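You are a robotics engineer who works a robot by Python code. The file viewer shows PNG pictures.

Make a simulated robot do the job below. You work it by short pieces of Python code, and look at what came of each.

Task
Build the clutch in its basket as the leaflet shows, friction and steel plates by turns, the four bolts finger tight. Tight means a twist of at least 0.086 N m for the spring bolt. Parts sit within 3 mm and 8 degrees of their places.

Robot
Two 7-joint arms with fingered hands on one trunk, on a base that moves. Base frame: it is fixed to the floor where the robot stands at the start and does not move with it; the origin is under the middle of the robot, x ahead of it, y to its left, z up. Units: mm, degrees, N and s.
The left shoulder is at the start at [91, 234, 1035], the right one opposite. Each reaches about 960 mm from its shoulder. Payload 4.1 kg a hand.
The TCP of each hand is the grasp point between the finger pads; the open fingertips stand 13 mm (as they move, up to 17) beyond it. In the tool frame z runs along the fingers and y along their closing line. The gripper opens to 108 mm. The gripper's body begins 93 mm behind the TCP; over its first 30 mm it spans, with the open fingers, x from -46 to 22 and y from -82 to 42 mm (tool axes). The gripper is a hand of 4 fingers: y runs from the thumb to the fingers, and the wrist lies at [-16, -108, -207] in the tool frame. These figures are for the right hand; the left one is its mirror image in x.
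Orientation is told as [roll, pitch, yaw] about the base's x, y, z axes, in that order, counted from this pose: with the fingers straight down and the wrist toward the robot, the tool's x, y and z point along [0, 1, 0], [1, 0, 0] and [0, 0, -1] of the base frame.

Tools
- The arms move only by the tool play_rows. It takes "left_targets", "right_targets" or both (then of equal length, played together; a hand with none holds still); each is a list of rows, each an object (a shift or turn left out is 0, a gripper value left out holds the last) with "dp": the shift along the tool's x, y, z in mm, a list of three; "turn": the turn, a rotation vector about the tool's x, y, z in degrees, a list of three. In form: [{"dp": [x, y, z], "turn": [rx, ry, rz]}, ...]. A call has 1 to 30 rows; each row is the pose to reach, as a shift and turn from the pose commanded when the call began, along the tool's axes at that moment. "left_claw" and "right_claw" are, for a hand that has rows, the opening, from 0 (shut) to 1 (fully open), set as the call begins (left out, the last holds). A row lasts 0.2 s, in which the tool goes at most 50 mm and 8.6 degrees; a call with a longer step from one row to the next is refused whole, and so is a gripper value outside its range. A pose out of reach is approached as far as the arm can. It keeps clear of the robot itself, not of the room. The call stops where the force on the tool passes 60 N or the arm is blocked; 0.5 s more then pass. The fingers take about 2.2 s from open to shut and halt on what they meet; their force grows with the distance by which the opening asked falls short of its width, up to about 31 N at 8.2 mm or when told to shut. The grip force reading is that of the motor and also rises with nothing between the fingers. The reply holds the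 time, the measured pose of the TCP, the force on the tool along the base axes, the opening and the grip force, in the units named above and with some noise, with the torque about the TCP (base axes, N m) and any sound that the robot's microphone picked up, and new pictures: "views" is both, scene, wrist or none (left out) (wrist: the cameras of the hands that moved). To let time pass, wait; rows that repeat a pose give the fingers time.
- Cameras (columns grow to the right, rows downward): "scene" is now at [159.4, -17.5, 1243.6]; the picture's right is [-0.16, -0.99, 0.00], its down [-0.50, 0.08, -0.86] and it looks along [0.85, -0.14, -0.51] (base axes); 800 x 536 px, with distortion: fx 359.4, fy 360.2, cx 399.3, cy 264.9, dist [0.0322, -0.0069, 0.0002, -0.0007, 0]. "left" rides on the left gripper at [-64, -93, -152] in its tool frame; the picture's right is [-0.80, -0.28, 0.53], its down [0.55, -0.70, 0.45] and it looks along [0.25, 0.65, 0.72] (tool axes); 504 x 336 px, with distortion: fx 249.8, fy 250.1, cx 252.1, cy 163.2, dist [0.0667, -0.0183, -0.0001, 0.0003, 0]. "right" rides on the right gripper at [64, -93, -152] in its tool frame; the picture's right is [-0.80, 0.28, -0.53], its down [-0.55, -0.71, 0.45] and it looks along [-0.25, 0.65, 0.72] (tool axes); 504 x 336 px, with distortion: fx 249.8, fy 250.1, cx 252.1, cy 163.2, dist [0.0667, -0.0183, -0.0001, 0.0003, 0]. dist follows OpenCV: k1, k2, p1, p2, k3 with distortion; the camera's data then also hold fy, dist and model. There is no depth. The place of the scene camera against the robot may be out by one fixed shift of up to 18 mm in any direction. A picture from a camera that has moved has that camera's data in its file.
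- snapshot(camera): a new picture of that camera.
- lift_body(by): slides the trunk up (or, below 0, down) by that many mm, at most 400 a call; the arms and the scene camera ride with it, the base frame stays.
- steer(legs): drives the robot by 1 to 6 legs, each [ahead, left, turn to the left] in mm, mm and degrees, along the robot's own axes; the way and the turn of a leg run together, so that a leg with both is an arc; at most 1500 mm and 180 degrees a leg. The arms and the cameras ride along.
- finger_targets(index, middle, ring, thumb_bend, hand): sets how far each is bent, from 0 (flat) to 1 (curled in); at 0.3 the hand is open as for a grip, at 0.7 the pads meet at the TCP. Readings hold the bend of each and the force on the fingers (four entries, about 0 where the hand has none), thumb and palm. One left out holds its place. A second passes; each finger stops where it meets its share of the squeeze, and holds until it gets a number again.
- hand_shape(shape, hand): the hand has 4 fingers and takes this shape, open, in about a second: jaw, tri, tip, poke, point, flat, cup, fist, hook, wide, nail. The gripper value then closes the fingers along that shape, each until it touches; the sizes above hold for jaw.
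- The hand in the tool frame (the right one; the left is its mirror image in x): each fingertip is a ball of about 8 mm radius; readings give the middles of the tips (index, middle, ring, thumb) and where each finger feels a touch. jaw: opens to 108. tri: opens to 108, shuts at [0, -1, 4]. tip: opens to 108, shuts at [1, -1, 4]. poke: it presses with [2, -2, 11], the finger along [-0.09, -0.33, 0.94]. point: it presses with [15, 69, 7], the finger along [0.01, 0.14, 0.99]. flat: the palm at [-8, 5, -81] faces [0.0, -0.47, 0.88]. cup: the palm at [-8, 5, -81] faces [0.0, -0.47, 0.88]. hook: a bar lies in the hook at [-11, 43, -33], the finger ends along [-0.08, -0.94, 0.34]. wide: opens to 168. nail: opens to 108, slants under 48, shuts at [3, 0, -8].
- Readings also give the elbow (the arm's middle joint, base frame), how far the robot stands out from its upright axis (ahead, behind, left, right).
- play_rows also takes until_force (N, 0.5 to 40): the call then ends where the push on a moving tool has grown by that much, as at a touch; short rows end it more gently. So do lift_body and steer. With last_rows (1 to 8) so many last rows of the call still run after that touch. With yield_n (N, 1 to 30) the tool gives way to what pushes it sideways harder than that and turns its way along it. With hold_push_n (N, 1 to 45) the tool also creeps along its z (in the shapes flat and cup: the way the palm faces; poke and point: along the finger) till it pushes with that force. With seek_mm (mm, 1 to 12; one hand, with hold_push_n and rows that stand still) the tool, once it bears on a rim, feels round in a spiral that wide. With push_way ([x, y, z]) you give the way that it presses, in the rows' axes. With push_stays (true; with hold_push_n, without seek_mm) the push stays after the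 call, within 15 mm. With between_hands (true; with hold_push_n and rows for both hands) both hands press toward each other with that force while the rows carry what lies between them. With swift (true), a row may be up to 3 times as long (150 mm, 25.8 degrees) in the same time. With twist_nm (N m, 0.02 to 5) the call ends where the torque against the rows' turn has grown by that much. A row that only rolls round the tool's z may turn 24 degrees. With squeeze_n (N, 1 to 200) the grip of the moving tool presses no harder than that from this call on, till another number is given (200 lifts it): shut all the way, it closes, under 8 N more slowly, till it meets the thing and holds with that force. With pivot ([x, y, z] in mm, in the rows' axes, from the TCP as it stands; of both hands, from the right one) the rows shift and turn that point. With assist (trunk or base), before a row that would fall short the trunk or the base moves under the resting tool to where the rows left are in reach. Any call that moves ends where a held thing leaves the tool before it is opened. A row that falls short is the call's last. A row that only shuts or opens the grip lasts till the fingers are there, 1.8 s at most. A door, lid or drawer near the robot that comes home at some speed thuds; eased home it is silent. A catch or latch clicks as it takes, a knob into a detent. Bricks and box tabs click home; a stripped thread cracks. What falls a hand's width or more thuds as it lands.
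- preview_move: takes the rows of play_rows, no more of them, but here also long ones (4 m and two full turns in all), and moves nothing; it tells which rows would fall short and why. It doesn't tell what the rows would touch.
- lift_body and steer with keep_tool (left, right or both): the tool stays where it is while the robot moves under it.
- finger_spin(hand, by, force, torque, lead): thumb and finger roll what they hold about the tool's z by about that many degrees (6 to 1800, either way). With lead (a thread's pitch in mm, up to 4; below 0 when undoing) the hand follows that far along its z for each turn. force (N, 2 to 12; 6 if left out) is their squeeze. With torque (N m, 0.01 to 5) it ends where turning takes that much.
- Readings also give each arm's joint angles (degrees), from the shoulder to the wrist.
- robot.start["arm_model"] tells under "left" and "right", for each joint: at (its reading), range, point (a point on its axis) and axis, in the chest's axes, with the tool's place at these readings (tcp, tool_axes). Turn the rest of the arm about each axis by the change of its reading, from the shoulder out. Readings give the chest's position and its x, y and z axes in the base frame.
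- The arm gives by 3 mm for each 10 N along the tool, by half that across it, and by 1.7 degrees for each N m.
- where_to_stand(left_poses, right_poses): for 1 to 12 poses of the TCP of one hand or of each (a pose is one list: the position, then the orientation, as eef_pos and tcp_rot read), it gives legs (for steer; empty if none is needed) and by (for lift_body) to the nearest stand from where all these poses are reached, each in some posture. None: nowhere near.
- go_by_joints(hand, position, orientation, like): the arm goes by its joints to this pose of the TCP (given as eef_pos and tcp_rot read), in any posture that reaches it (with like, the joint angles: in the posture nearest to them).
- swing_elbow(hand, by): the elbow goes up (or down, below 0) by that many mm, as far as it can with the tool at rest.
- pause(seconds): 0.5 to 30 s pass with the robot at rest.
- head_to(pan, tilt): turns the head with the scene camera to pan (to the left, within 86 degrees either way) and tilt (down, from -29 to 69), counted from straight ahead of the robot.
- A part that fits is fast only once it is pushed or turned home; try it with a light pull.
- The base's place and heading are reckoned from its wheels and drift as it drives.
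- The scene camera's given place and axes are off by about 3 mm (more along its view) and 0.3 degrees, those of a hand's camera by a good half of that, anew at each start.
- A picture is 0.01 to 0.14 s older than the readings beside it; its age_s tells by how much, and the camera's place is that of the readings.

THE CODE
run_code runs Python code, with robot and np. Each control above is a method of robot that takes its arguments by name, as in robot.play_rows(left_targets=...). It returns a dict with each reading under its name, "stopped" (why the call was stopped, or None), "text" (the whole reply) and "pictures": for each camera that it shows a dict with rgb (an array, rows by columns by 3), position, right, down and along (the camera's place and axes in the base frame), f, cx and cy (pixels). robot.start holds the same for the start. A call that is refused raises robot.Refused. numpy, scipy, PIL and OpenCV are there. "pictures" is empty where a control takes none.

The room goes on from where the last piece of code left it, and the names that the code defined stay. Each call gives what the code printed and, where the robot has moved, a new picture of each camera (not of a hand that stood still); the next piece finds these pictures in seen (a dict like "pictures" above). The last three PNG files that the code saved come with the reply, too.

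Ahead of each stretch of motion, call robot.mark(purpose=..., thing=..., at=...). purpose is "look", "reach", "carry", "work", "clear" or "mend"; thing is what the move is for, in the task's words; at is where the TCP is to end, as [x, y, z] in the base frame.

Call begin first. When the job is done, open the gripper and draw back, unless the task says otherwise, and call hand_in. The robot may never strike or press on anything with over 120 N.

Request:
begin()

```text
The code runs in /workdir/runs/start0.
t: 0.0
left_eef_pos: [586.8, 192.4, 1050.2]
left_tcp_rot: [-0.1, 0.1, 0.0]
left_contact_force: [0.8, -1.2, -1.0]
left_moment: [-0.03, 0.02, -0.04]
left_grip_width: 107.5
left_finger_force: 0.0
left_shape: jaw
left_bend: [0.3, 0.3, 0.3, 0.3]
left_finger forces: [0.0, 0.0, 0.0, 0.1, 0.1, 0.1]
left_fingertips: [[-9.4, 61.4, 3.9], [9.6, 61.6, 3.9], [27.8, 61.8, -0.2], [7.2, -60.6, 2.0]]
left_joint angles: [79.3, 62.2, -38.3, 125.7, 75.3, -105.4, 73.1]
left_elbow: [376.1, 486.0, 1084.4]
right_eef_pos: [543.1, -244.2, 1078.0]
right_tcp_rot: [0.1, 0.0, 0.0]
right_contact_force: [-0.5, 0.1, 0.5]
right_moment: [-0.01, -0.01, -0.03]
right_grip_width: 107.7
right_finger_force: 0.0
right_shape: jaw
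right_bend: [0.3, 0.3, 0.3, 0.3]
right_finger forces: [0.0, 0.0, 0.0, 0.0, 0.0, 0.0]
right_fingertips: [[8.9, 61.0, 4.2], [-10.4, 62.2, 4.4], [-28.0, 61.7, 0.6], [-6.6, -61.0, 2.3]]
right_joint angles: [81.2, 71.7, -31.7, 107.2, -99.3, 104.0, -130.8]
right_elbow: [327.5, -524.2, 1118.1]
trunk travel left (down, up): [-525.0, 415.0]
robot x, y, heading: [1.1, 1.7, -0.2]
stands out: [669.0, 289.0, 566.0, 607.0]
chest position: [4.2, 0.7, 1017.7]
chest axes: [[1.0, 0.0, -0.004], [0.0, 1.0, 0.0003], [0.004, -0.0003, 1.0]]
head pan, tilt: [-9.3, 30.4]
at 0 s; pictures: scene, right, left
```

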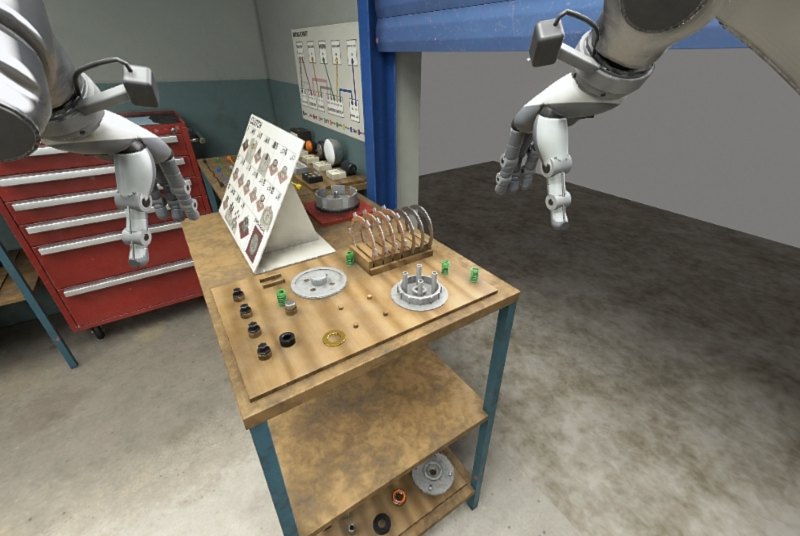

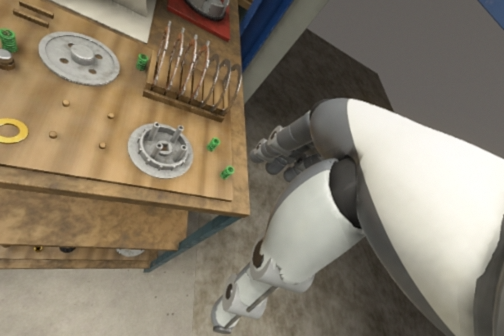

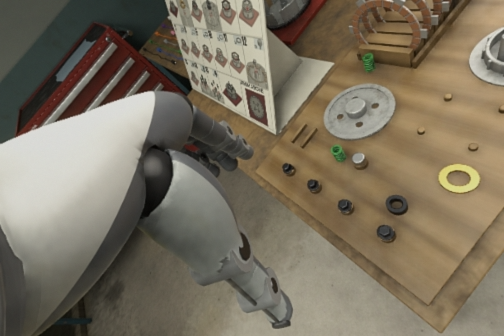

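```python
import cv2, numpy as np, json
from PIL import Image
print(robot.start.keys())
for k,v in robot.start.items():
    if k not in('pictures','text'): print(k, v)
P=robot.start['pictures']
for k,p in P.items():
    print(k,{a:b for a,b in p.items() if a!='rgb'}, p['rgb'].shape)
def crop(p,x0,y0,x1,y1,s,name):
    im=p['rgb'][y0:y1,x0:x1]
    im=cv2.resize(im,None,fx=s,fy=s,interpolation=cv2.INTER_CUBIC)
    Image.fromarray(im).save(name)
crop(P['scene'],200,100,520,420,4,'a.png')
crop(P['left'],150,0,504,260,4,'b.png')
crop(P['right'],0,0,260,220,5,'c.png')
print([m for m in dir(robot) if not m.startswith('_')])
```

```text
dict_keys(['stopped', 'text', 't', 'left_eef_pos', 'left_tcp_rot', 'left_contact_force', 'left_moment', 'left_grip_width', 'left_finger_force', 'left_shape', 'left_bend', 'left_finger forces', 'left_fingertips', 'left_joint angles', 'left_elbow', 'right_eef_pos', 'right_tcp_rot', 'right_contact_force', 'right_moment', 'right_grip_width', 'right_finger_force', 'right_shape', 'right_bend', 'right_finger forces', 'right_fingertips', 'right_joint angles', 'right_elbow', 'trunk travel left (down, up)', 'robot x, y, heading', 'stands out', 'chest position', 'chest axes', 'head pan, tilt', 'pictures', 'arm_model'])
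stopped None
t 0.0
left_eef_pos [586.8, 192.4, 1050.2]
left_tcp_rot [-0.1, 0.1, 0.0]
left_contact_force [0.8, -1.2, -1.0]
left_moment [-0.03, 0.02, -0.04]
left_grip_width 107.5
left_finger_force 0.0
left_shape jaw
left_bend [0.3, 0.3, 0.3, 0.3]
left_finger forces [0.0, 0.0, 0.0, 0.1, 0.1, 0.1]
left_fingertips [[-9.4, 61.4, 3.9], [9.6, 61.6, 3.9], [27.8, 61.8, -0.2], [7.2, -60.6, 2.0]]
left_joint angles [79.3, 62.2, -38.3, 125.7, 75.3, -105.4, 73.1]
left_elbow [376.1, 486.0, 1084.4]
right_eef_pos [543.1, -244.2, 1078.0]
right_tcp_rot [0.1, 0.0, 0.0]
right_contact_force [-0.5, 0.1, 0.5]
right_moment [-0.01, -0.01, -0.03]
right_grip_width 107.7
right_finger_force 0.0
right_shape jaw
right_bend [0.3, 0.3, 0.3, 0.3]
right_finger forces [0.0, 0.0, 0.0, 0.0, 0.0, 0.0]
right_fingertips [[8.9, 61.0, 4.2], [-10.4, 62.2, 4.4], [-28.0, 61.7, 0.6], [-6.6, -61.0, 2.3]]
right_joint angles [81.2, 71.7, -31.7, 107.2, -99.3, 104.0, -130.8]
right_elbow [327.5, -524.2, 1118.1]
trunk travel left (down, up) [-525.0, 415.0]
robot x, y, heading [1.1, 1.7, -0.2]
stands out [669.0, 289.0, 566.0, 607.0]
chest position [4.2, 0.7, 1017.7]
chest axes [[1.0, 0.0, -0.004], [0.0, 1.0, 0.0003], [0.004, -0.0003, 1.0]]
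head pan, tilt [-9.3, 30.4]
arm_model {'left': {'at': [79.3, 62.18, -38.29, 125.68, 75.35, -105.44, 73.14], 'range': [[-66.0, 170.0], [-23.0, 147.0], [-147.0, 147.0], [2.0, 144.0], [-164.0, 164.0], [-115.0, 115.0], [-172.0, 172.0]], 'point': [[65.9, 165.9, 0.5], [87.2, 234.3, 17.5], [167.0, 316.3, 27.4], [371.3, 488.1, 67.3], [406.1, 397.6, 119.6], [469.4, 209.5, 243.2], [502.8, 209.5, 199.5]], 'axis': [[0.0012, -0.9554, -0.2953], [0.1818, -0.2901, 0.9396], [-0.6946, -0.7142, -0.0861], [0.4336, -0.3201, -0.8423], [-0.0612, 0.9221, -0.382], [-0.7601, -0.2911, -0.5809], [-0.6072, 0.0, 0.7945]], 'slides': [False, False, False, False, False, False, False], 'tcp': [579.0, 193.3, 37.0], 'tool_axes': [[-0.0009, 1.0, -0.0007], [1.0, 0.0009, 0.0068], [0.0068, -0.0007, -1.0]]}, 'right': {'at': [81.19, 71.75, -31.71, 107.22, -99.32, 103.96, -130.77], 'range': [[-66.0, 170.0], [-23.0, 147.0], [-147.0, 147.0], [2.0, 144.0], [-164.0, 164.0], [-115.0, 115.0], [-172.0, 172.0]], 'point': [[65.9, -165.4, 0.6], [87.3, -233.5, 18.3], [153.1, -325.9, 36.5], [323.9, -525.2, 99.5], [383.9, -466.9, 171.3], [424.8, -259.3, 270.7], [458.2, -259.3, 227.0]], 'axis': [[-0.0012, -0.9553, 0.2958], [-0.1495, -0.2923, -0.9446], [0.5724, -0.8046, 0.1584], [-0.6074, -0.2862, 0.7411], [0.3568, 0.7353, 0.5763], [-0.602, 0.6527, -0.46], [0.6072, 0.0001, -0.7945]], 'slides': [False, False, False, False, False, False, False], 'tcp': [534.4, -243.1, 64.4], 'tool_axes': [[-0.0004, 1.0, -0.0002], [1.0, 0.0004, 0.0068], [0.0068, -0.0002, -1.0]]}}
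scene {'position': array([ 159.4,  -17.5, 1243.6]), 'right': array([-1.621e-01, -9.868e-01,  4.000e-04]), 'down': array([-0.503 ,  0.0823, -0.8604]), 'along': array([ 0.8489, -0.1397, -0.5097]), 'f': 359.4, 'cx': 399.3, 'cy': 264.9, 'fy': 360.2, 'dist': array([ 0.0322, -0.0069,  0.0002, -0.0007,  0.    ]), 'model': 'radial', 'age_s': 0.044} (536, 800, 3)
right {'position': array([ 449.5, -180.4, 1228.9]), 'right': array([ 0.2831, -0.7983,  0.5316]), 'down': array([-0.7059, -0.5486, -0.448 ]), 'along': array([ 0.6492, -0.2484, -0.7188]), 'f': 249.8, 'cx': 252.1, 'cy': 163.2, 'fy': 250.1, 'dist': array([ 0.0667, -0.0183, -0.0001,  0.0003,  0.    ]), 'model': 'radial', 'age_s': 0.023} (336, 504, 3)
left {'position': array([ 495.2,  129.3, 1202.2]), 'right': array([-0.2822, -0.7976, -0.5332]), 'down': array([-0.7066,  0.5486, -0.4468]), 'along': array([ 0.6488,  0.2507, -0.7184]), 'f': 249.8, 'cx': 252.1, 'cy': 163.2, 'fy': 250.1, 'dist': array([ 0.0667, -0.0183, -0.0001,  0.0003,  0.    ]), 'model': 'radial', 'age_s': 0.044} (336, 504, 3)
['Refused', 'start']
at 0 s; pictures: a.png, b.png, c.png
```

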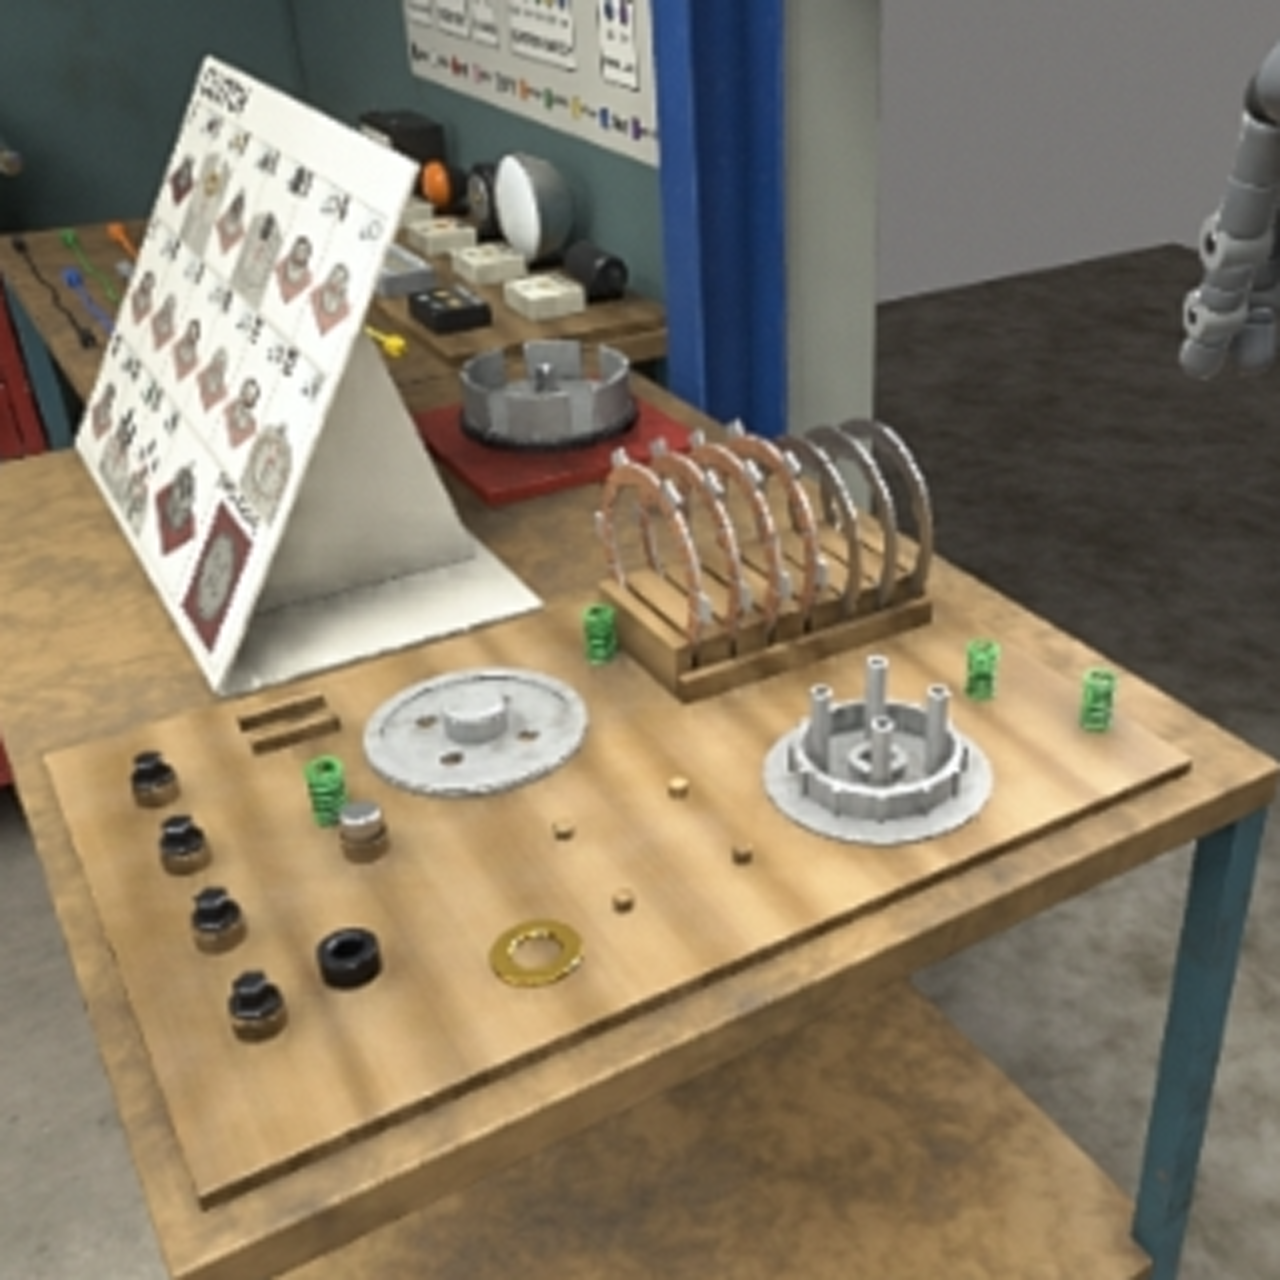

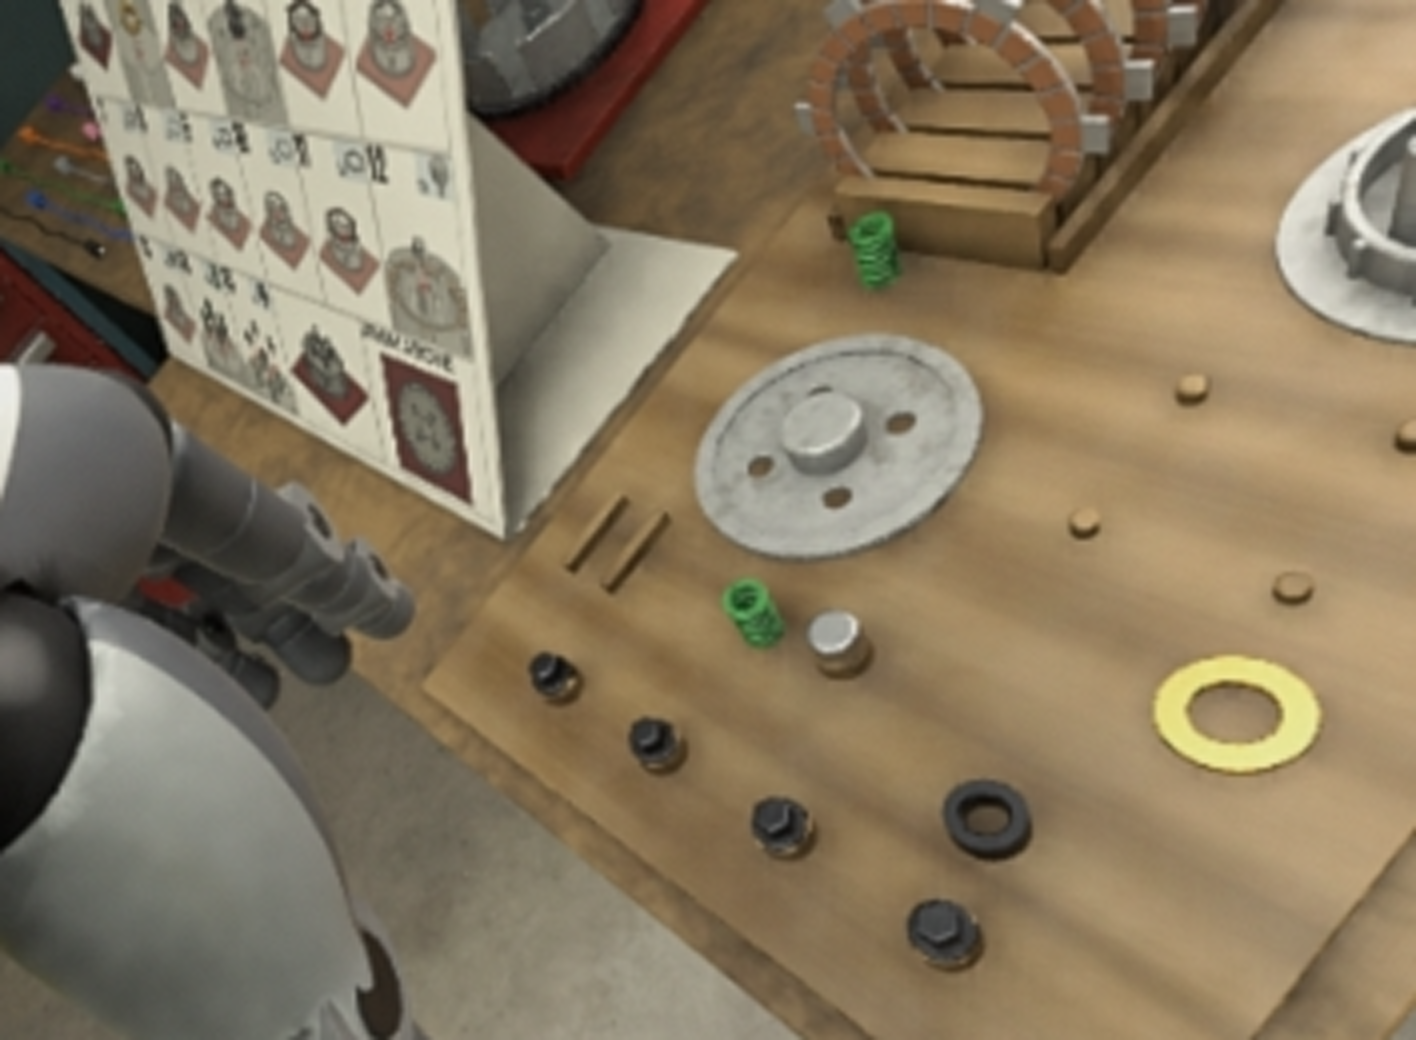

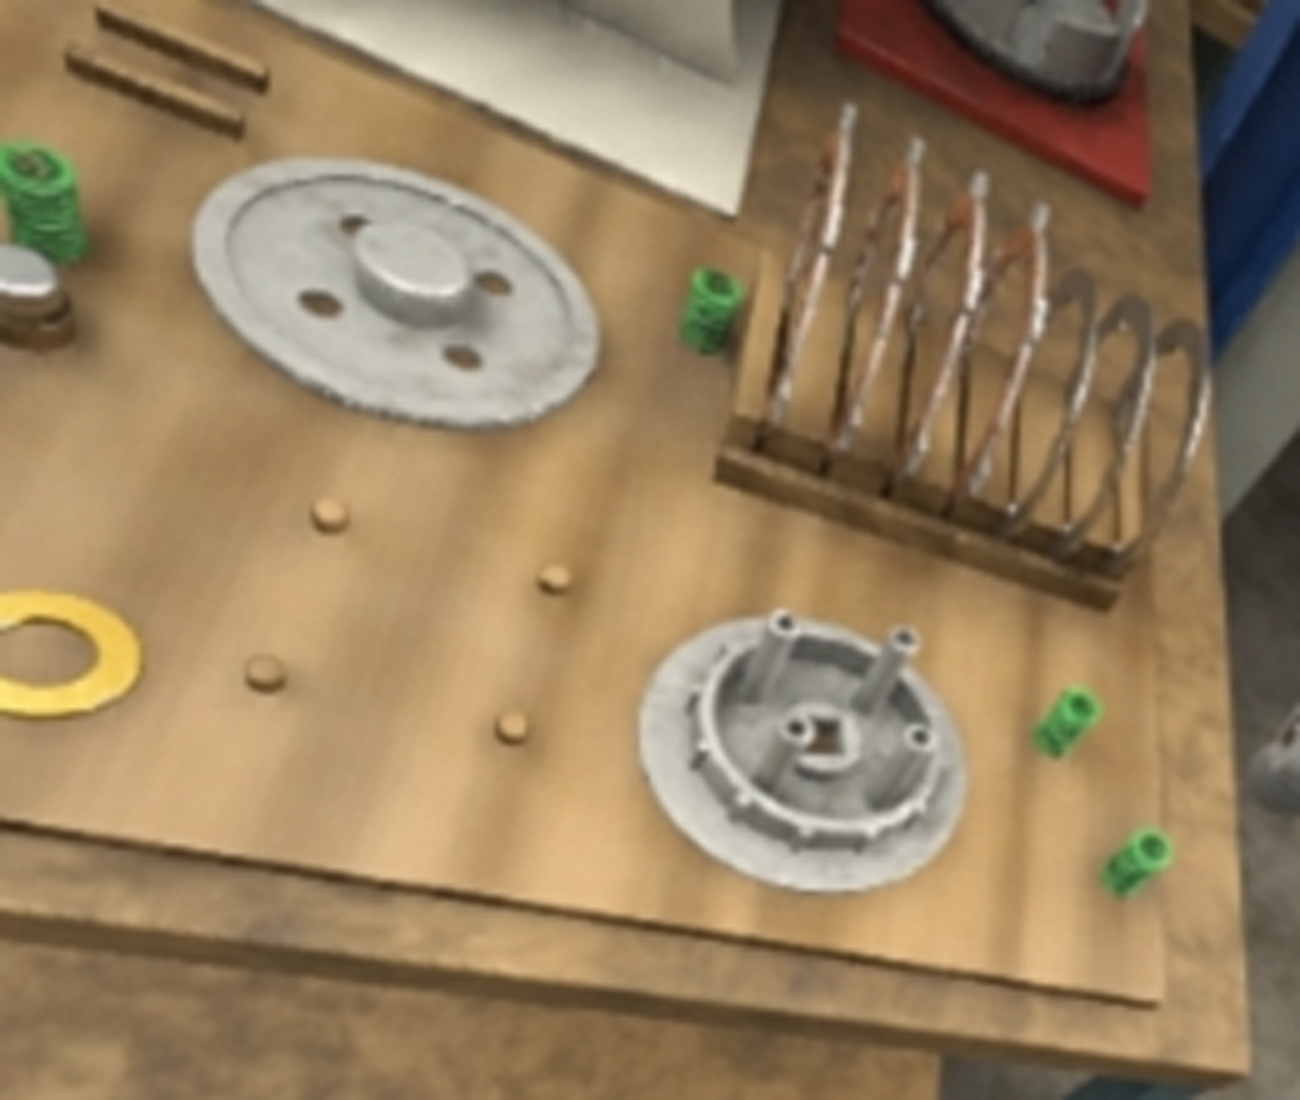

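```python
open('/workdir/h.py','w').write('''
import numpy as np, cv2
from PIL import Image
from scipy.spatial.transform import Rotation as Rot
def Kof(p): return np.array([[p['f'],0,p['cx']],[0,p.get('fy',p['f']),p['cy']],[0,0,1.]])
def Rof(p): return np.array([p['right'],p['down'],p['along']],float)
def ray(p,u,v):
    x=cv2.undistortPoints(np.array([[[u,v]]],float),Kof(p),np.array(p['dist'],float))[0,0]
    d=Rof(p).T@np.array([x[0],x[1],1.]); return np.array(p['position'],float),d/np.linalg.norm(d)
def onz(p,u,v,z):
    o,d=ray(p,u,v); return o+d*(z-o[2])/d[2]
def proj(p,X):
    X=np.atleast_2d(np.array(X,float)); c=(X-np.array(p['position']))@Rof(p).T
    x=c[:,0]/c[:,2]; y=c[:,1]/c[:,2]; k1,k2,p1,p2,k3=p['dist']; r2=x*x+y*y
    g=1+k1*r2+k2*r2*r2+k3*r2**3
    xd=x*g+2*p1*x*y+p2*(r2+2*x*x); yd=y*g+p1*(r2+2*y*y)+2*p2*x*y
    return np.c_[p['f']*xd+p['cx'],p.get('fy',p['f'])*yd+p['cy']]
def tri(*obs):
    A=np.zeros((3,3));b=np.zeros(3);L=[]
    for p,u,v in obs:
        o,d=ray(p,u,v);M=np.eye(3)-np.outer(d,d);A+=M;b+=M@o;L.append((o,M))
    X=np.linalg.solve(A,b); return X,[round(float(np.linalg.norm(M@(X-o))),1) for o,M in L]
def crop(p,x0,y0,x1,y1,s,name=None):
    im=(p['rgb'] if isinstance(p,dict) else p)[y0:y1,x0:x1]
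    im=cv2.resize(im,None,fx=s,fy=s,interpolation=cv2.INTER_CUBIC)
    if name: Image.fromarray(im).save(name)
    return im
def un(u,v,x0,y0,s): return ((u+.5)/s-.5+x0,(v+.5)/s-.5+y0)
R0=np.array([[0,1,0],[1,0,0],[0,0,-1.]]).T
def Rtool(rpy): return Rot.from_euler('xyz',rpy,degrees=True).as_matrix()@R0
def rpyof(R): return Rot.from_matrix(R@R0.T).as_euler('xyz',degrees=True)
''')
import sys; sys.path.insert(0,'/workdir')
from h import *
np.set_printoptions(precision=1,suppress=True)
S,L,Rr=P['scene'],P['left'],P['right']
s=lambda u,v:(S,*un(u,v,200,100,4)); l=lambda u,v:(L,*un(u,v,150,0,4)); r=lambda u,v:(Rr,*un(u,v,0,0,5))
print('washer',tri(s(537,953),l(1237,713),r(35,655)))
print('pp knob',tri(s(476,708),l(822,424),r(410,262)))
print('peg',tri(s(563,827),l(1084,520),r(329,512)))
print('peg',tri(s(678,784),l(1191,386),r(554,576)))
print('peg',tri(s(624,899),l(1292,585),r(264,670)))
print('leaflet corner',tri(s(541,605),l(736,255),r(735,212)))
print('board corner',tri(s(1190,765),r(1157,1000)))
print('bench corner',tri(s(1277,765),r(1248,1068)))
print('red corner',tri(s(492,492),l(565,165)), tri(s(492,492),r(838,35)))
print('leaf front corner',tri(s(220,690),l(505,538)))
print('leaf front corner2',tri(s(75,440),l(172,358)))
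z=775
```

```text
washer (array([613.4,  15.7, 837.9]), [4.6, 3.1, 5.9])
pp knob (array([784.9,  44. , 852.2]), [3.8, 2.6, 5.1])
peg (array([693.8,   3. , 839.9]), [4.7, 2.7, 5.7])
peg (array([717.6, -51.5, 840.1]), [5.2, 3.0, 5.9])
peg (array([639.3, -21. , 839.5]), [4.7, 3.1, 5.5])
leaflet corner (array([934.5,  11.5, 827.4]), [4.3, 1.8, 4.2])
board corner (array([ 691.6, -298.5,  847. ]), [2.4, 2.4])
bench corner (array([ 689.6, -342.8,  843.7]), [2.7, 2.7])
red corner (array([1084.8,   43.7,  839.9]), [2.4, 2.4]) (array([1059.4,   38.1,  848.7]), [4.6, 4.6])
leaf front corner (array([857.3, 183.8, 835.2]), [2.9, 2.9])
leaf front corner2 (array([1209.6,  340.9,  846.6]), [3.5, 3.5])
at 0 s; pictures: none, as the robot has not moved
```

```python
from scipy.optimize import least_squares
obs=[((537,953),(1237,713),(35,655)),((476,708),(822,424),(410,262)),((563,827),(1084,520),(329,512)),((678,784),(1191,386),(554,576)),((624,899),(1292,585),(264,670)),((541,605),(736,255),(735,212)),((598,612),(874,228),(716,284)),((325,770),(748,598),(34,163))]
pts=[];rays=[]
for a,b,c in obs:
    X,e=tri(l(*b),r(*c)); print(X,e); pts.append(X); rays.append(ray(*s(*a)))
def f(d): return np.concatenate([np.cross(X-o-d,v) for X,(o,v) in zip(pts,rays)])
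sol=least_squares(f,np.zeros(3)); print(sol.x, np.abs(sol.fun).max())
dS=sol.x
S2=dict(S); S2['position']=S['position']+dS
def top(p,z,x0,x1,y0,y1,sc=1.0):
    xs=np.arange(x1,x0,-1/sc); ys=np.arange(y1,y0,-1/sc)
    Y,X=np.meshgrid(ys,xs); uv=proj(p,np.c_[X.ravel(),Y.ravel(),np.full(X.size,z)]).reshape(*X.shape,2).astype(np.float32)
    return cv2.remap(p['rgb'],uv[...,0],uv[...,1],cv2.INTER_CUBIC)
zb=833
for n,uv in dict(bench_nl=(244,421),bench_nr=(519,292),bench_fl=(183,222),bench_fr=(363,195)).items(): print(n,onz(S2,*uv,zb-5))
print('red',[onz(S2,*un(*q,200,100,4),845) for q in [(492,487),(415,415),(690,435)]])
print('basket',onz(S2,*un(548,378,200,100,4),890))
Image.fromarray(top(S2,zb,300,1600,-500,800,0.8)).save('a.png')
crop(S,0,60,400,400,3,'b.png');
```

```text
[614.6  16.3 828.7] [2.9, 2.9]
[787.8  45.2 846.1] [3.1, 3.1]
[696.2   3.3 831.3] [2.6, 2.6]
[720.5 -51.9 831.1] [2.7, 2.7]
[640.9 -20.8 830.8] [2.6, 2.6]
[939.1  11.8 820.8] [1.6, 1.6]
[855.7 -21.6 856.9] [2.0, 2.0]
[728.6 110.5 855.6] [2.0, 2.0]
[-14.    0.1  -1.7] 1.4935296835373606
bench_nl [476.5 131.9 828. ]
bench_nr [ 691.4 -349.9  828. ]
bench_fl [1163.   425.7  828. ]
bench_fr [1306.9  -85.2  828. ]
red [array([1068.2,   41.6,  845. ]), array([1213.3,  101.3,  845. ]), array([1140.7, -100.1,  845. ])]
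basket [1152.    -1.1  890. ]
at 0 s; pictures: a.png, b.png
```

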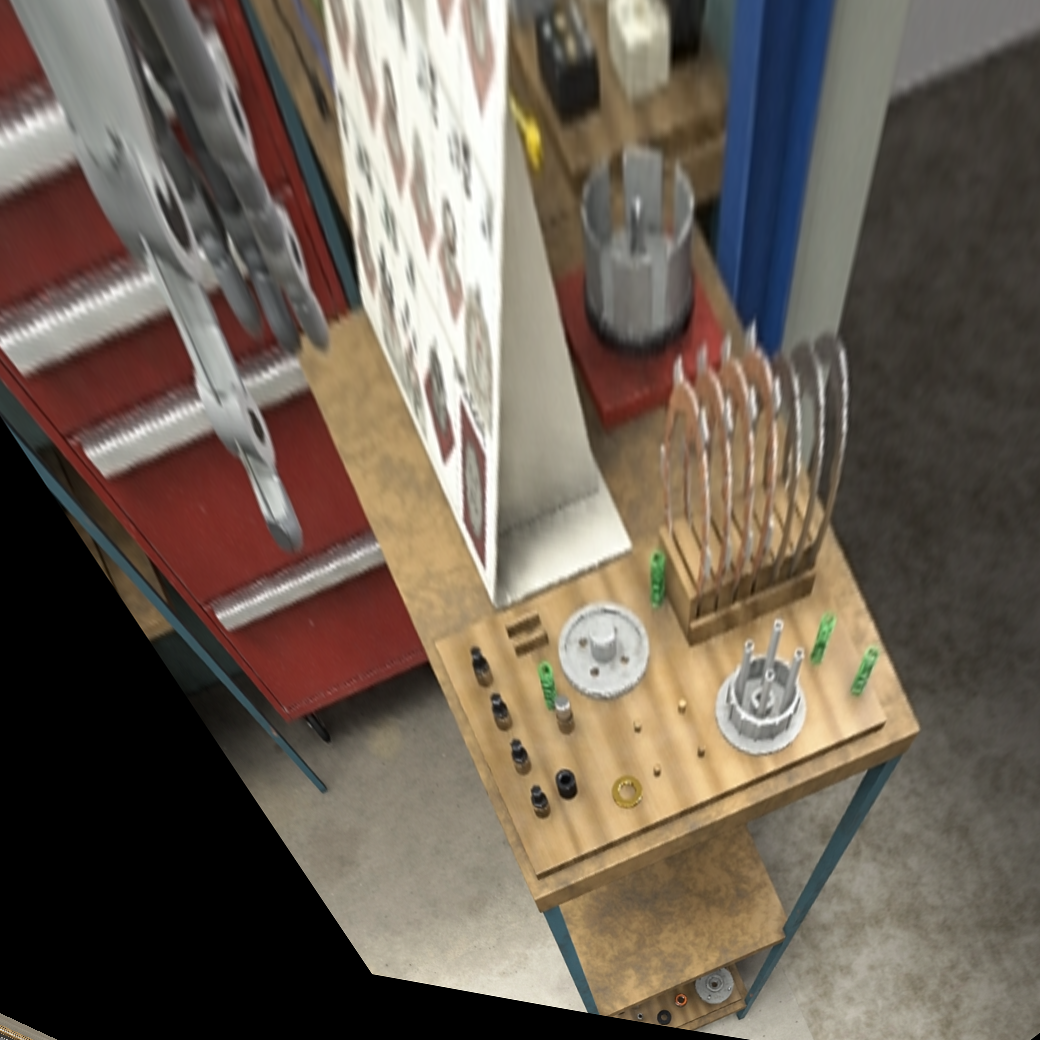

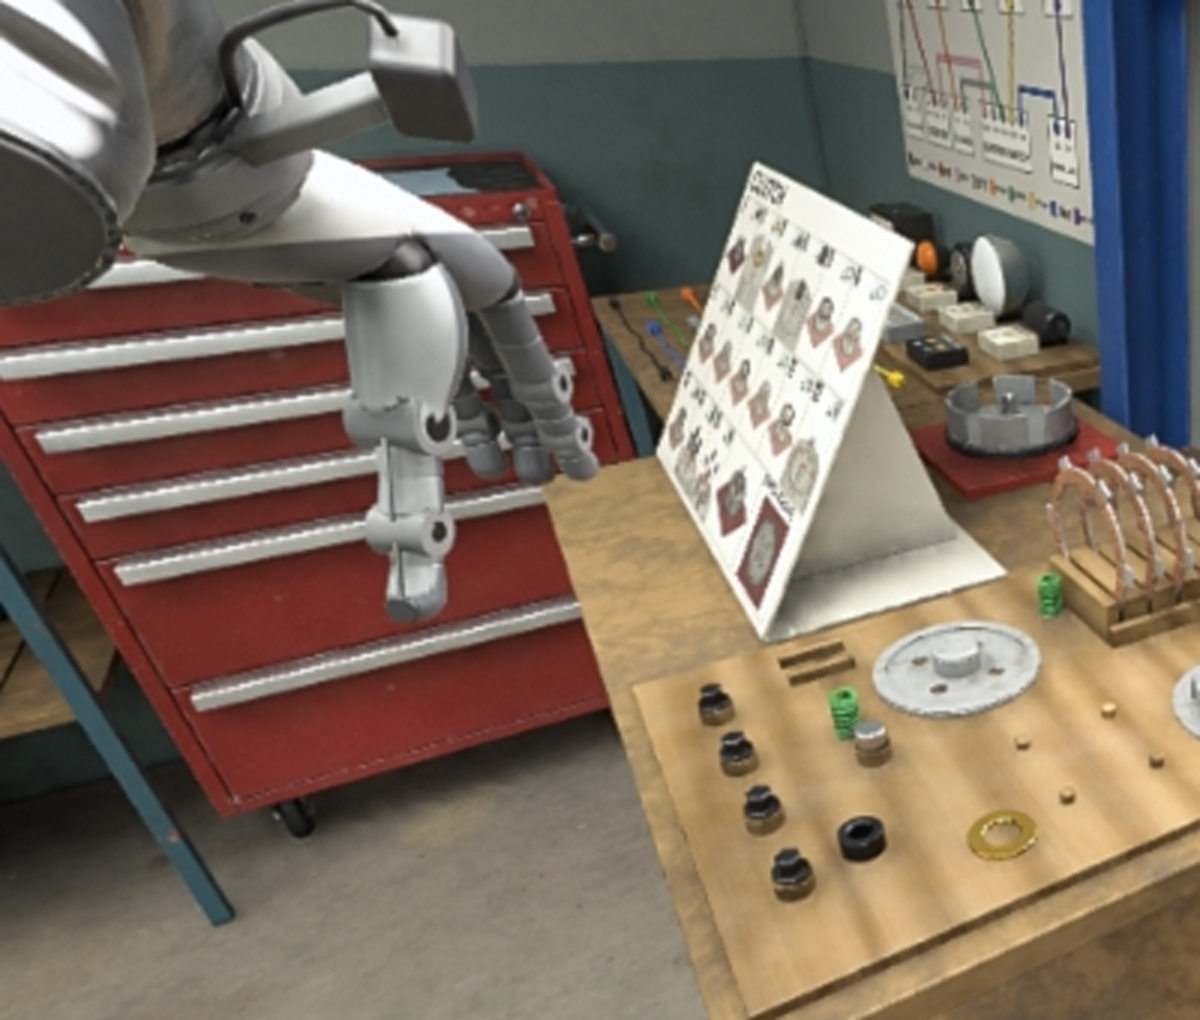

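```python
def avg(cam,n=8):
    ps=[robot.snapshot(camera=cam)['pictures'][cam] for i in range(n)]
    p=dict(ps[-1]); p['rgb']=np.clip(np.mean([q['rgb'].astype(float) for q in ps],0)+.5,0,255).astype(np.uint8); return p
Sa=avg('scene'); La=avg('left')
def rect(p,quad,W,H):
    K=Kof(p); q=cv2.undistortPoints(np.array(quad,float)[:,None],K,np.array(p['dist']))[:,0].astype(np.float32)
    Hm=cv2.getPerspectiveTransform(np.float32([[0,0],[W,0],[W,H],[0,H]]),q)
    xx,yy=np.meshgrid(np.arange(W),np.arange(H)); g=np.stack([xx,yy,np.ones_like(xx)],-1).reshape(-1,3)@Hm.T
    g=g/g[:,2:]; X=g@Rof(p)*100+p['position']; uv=proj(p,X).reshape(H,W,2).astype(np.float32)
    return cv2.remap(p['rgb'],uv[...,0],uv[...,1],cv2.INTER_LANCZOS4)
quad=[un(*q,200,100,4) for q in [(207,55),(418,163),(218,690),(75,440)]]
Image.fromarray(rect(Sa,quad,1400,1000)).save('a.png')
crop(La,150,0,290,140,8,'b.png')
crop(Sa,300,440,480,536,6,'c.png')
print(quad)
```

```text
[(251.375, 113.375), (304.125, 140.375), (254.125, 272.125), (218.375, 209.625)]
at 0 s; pictures: a.png, b.png, c.png
```

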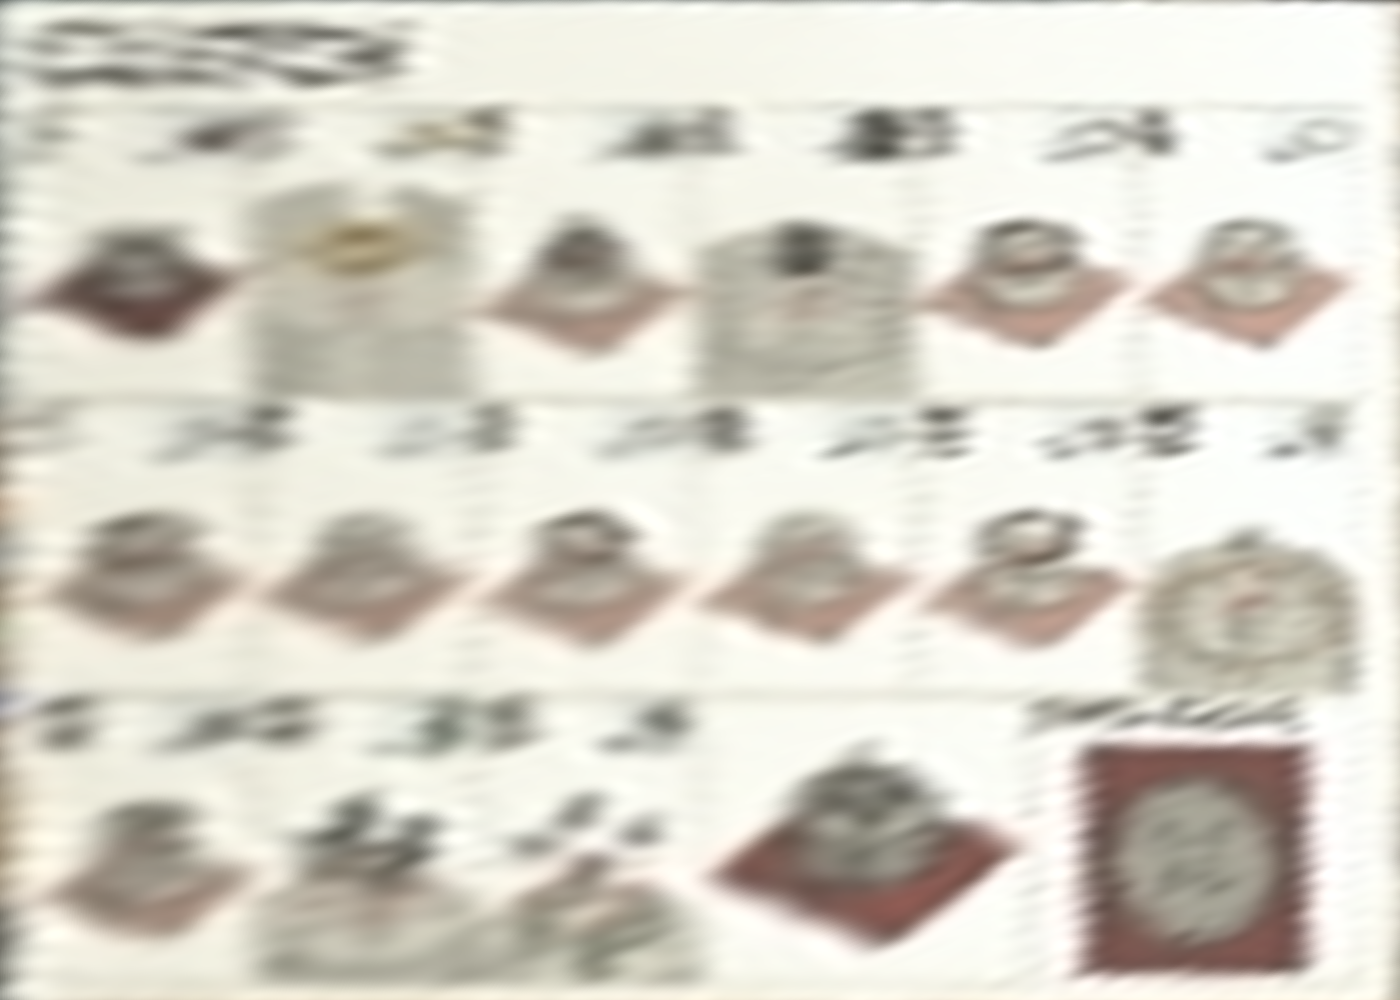

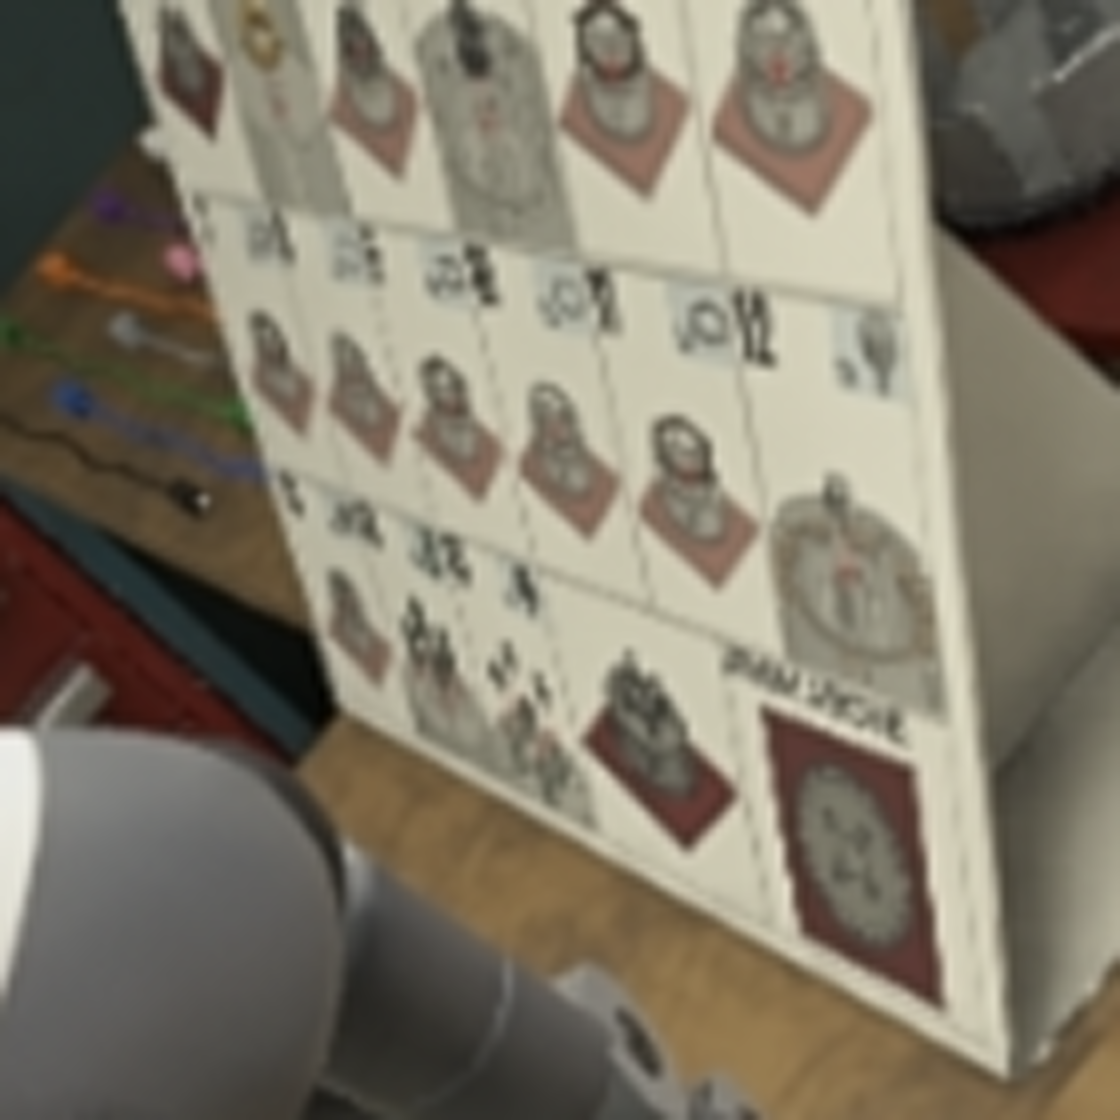

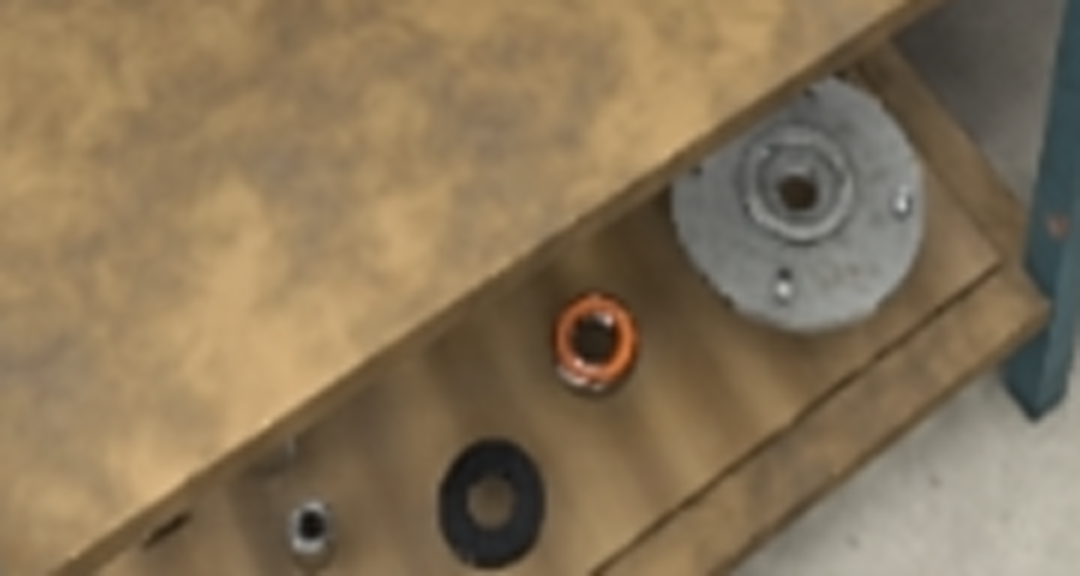

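```python
robot.mark(purpose='look',thing='floor in front of the bench',at=[543,-244,1078])
r=robot.head_to(pan=55,tilt=45); print(r['text'])
H1=r['pictures']['scene']
```

```text
t: 1.8
left_eef_pos: [586.9, 192.3, 1050.4]
left_tcp_rot: [-0.1, 0.1, -0.1]
left_contact_force: [0.5, 0.7, 0.6]
left_moment: [-0.01, -0.02, 0.01]
left_grip_width: 107.5
left_finger_force: 0.1
left_shape: jaw
left_bend: [0.3, 0.3, 0.3, 0.3]
left_finger forces: [0.1, 0.1, 0.1, 0.0, 0.0, 0.1]
left_fingertips: [[-9.4, 61.4, 3.9], [9.6, 61.6, 3.9], [27.8, 61.8, -0.2], [7.2, -60.6, 2.0]]
left_joint angles: [79.4, 62.1, -38.3, 125.6, 75.4, -105.5, 73.1]
left_elbow: [376.1, 486.0, 1084.4]
right_eef_pos: [543.3, -244.3, 1078.1]
right_tcp_rot: [0.1, 0.0, 0.0]
right_contact_force: [0.4, 0.1, -0.3]
right_moment: [-0.02, 0.0, 0.0]
right_grip_width: 107.7
right_finger_force: 0.1
right_shape: jaw
right_bend: [0.3, 0.3, 0.3, 0.3]
right_finger forces: [0.0, 0.0, 0.1, 0.0, 0.1, 0.1]
right_fingertips: [[8.9, 61.0, 4.2], [-10.4, 62.2, 4.4], [-28.0, 61.7, 0.6], [-6.6, -61.0, 2.3]]
right_joint angles: [81.2, 71.7, -31.7, 107.1, -99.3, 104.0, -130.8]
right_elbow: [327.5, -524.2, 1118.1]
trunk travel left (down, up): [-525.0, 415.0]
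robot x, y, heading: [1.1, 1.7, -0.2]
stands out: [670.0, 289.0, 566.0, 607.0]
chest position: [4.1, 0.8, 1017.7]
chest axes: [[1.0, 0.0, -0.004], [0.0, 1.0, 0.0002], [0.004, -0.0002, 1.0]]
head pan, tilt: [55.0, 45.1]
at 2 s; pictures: scene
```

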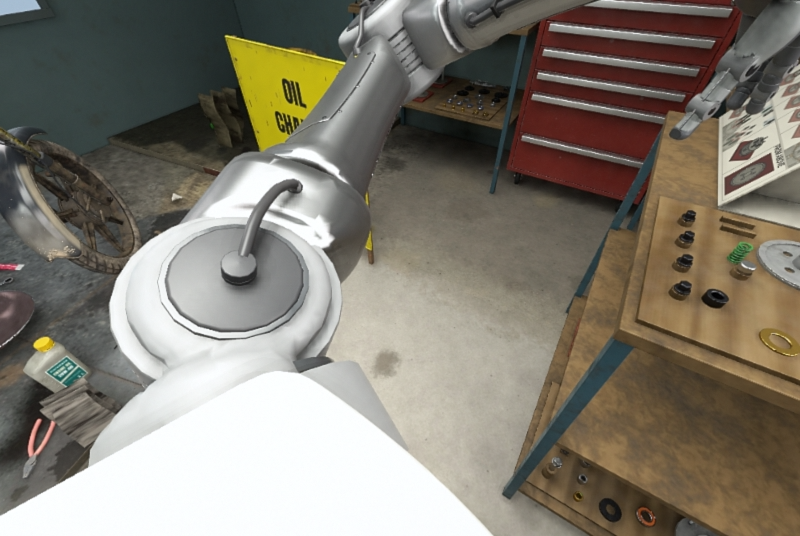

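```python
def fix(p,d=None):
    q=dict(p); q['position']=np.array(p['position'])+(dS if d is None else d); return q
print({k:v for k,v in H1.items() if k!='rgb'})
for n,uv in dict(signleg=(371,263),oil=(62,392),wheel=(110,272),rag=(100,440),pliers=(30,470),benchleg=(506,497),benchleg2=(568,312),trolleyleg=(492,193),chestwheel=(518,183),rust=(225,160)).items():
    X=onz(H1,*uv,0); print(n,X)
for n,uv in dict(leg_r=(472,508),trolleyleg=(75,367),chestwheel=(99,338)).items(): print(n,onz(S2,*uv,0))
print(onz(H1,618,330,828), onz(H1,668,112,828))
Image.fromarray(top(H1,0,-1200,2200,-600,2600,0.3)).save('a.png')
crop(H1,640,60,800,380,4,'b.png');
```

```text
{'position': array([ 108.7,   76.7, 1218.1]), 'right': array([ 0.8, -0.6, -0. ]), 'down': array([-0.4, -0.6, -0.7]), 'along': array([ 0.4,  0.6, -0.7]), 'f': 359.4, 'cx': 399.3, 'cy': 264.9, 'fy': 360.2, 'dist': array([ 0., -0.,  0., -0.,  0.]), 'model': 'radial', 'age_s': 0.026}
signleg [ 695.5 1158.3    0. ]
oil [-516.6 1236.8    0. ]
wheel [-318.1 1801.8    0. ]
rag [-426.   976.9    0. ]
pliers [-601.4  999.5    0. ]
benchleg [510.9 120.6   0. ]
benchleg2 [1218.2  433.9    0. ]
trolleyleg [1591.8 1243.3    0. ]
chestwheel [1797.4 1227.7    0. ]
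rust [ 415.6 2540.1    0. ]
leg_r [ 698.2 -341.1    0. ]
trolleyleg [1560.5 1231.3    0. ]
chestwheel [1753.1 1230.1    0. ]
[491.7 136.9 828. ] [1203.8  448.4  828. ]
at 2 s; pictures: a.png, b.png
```

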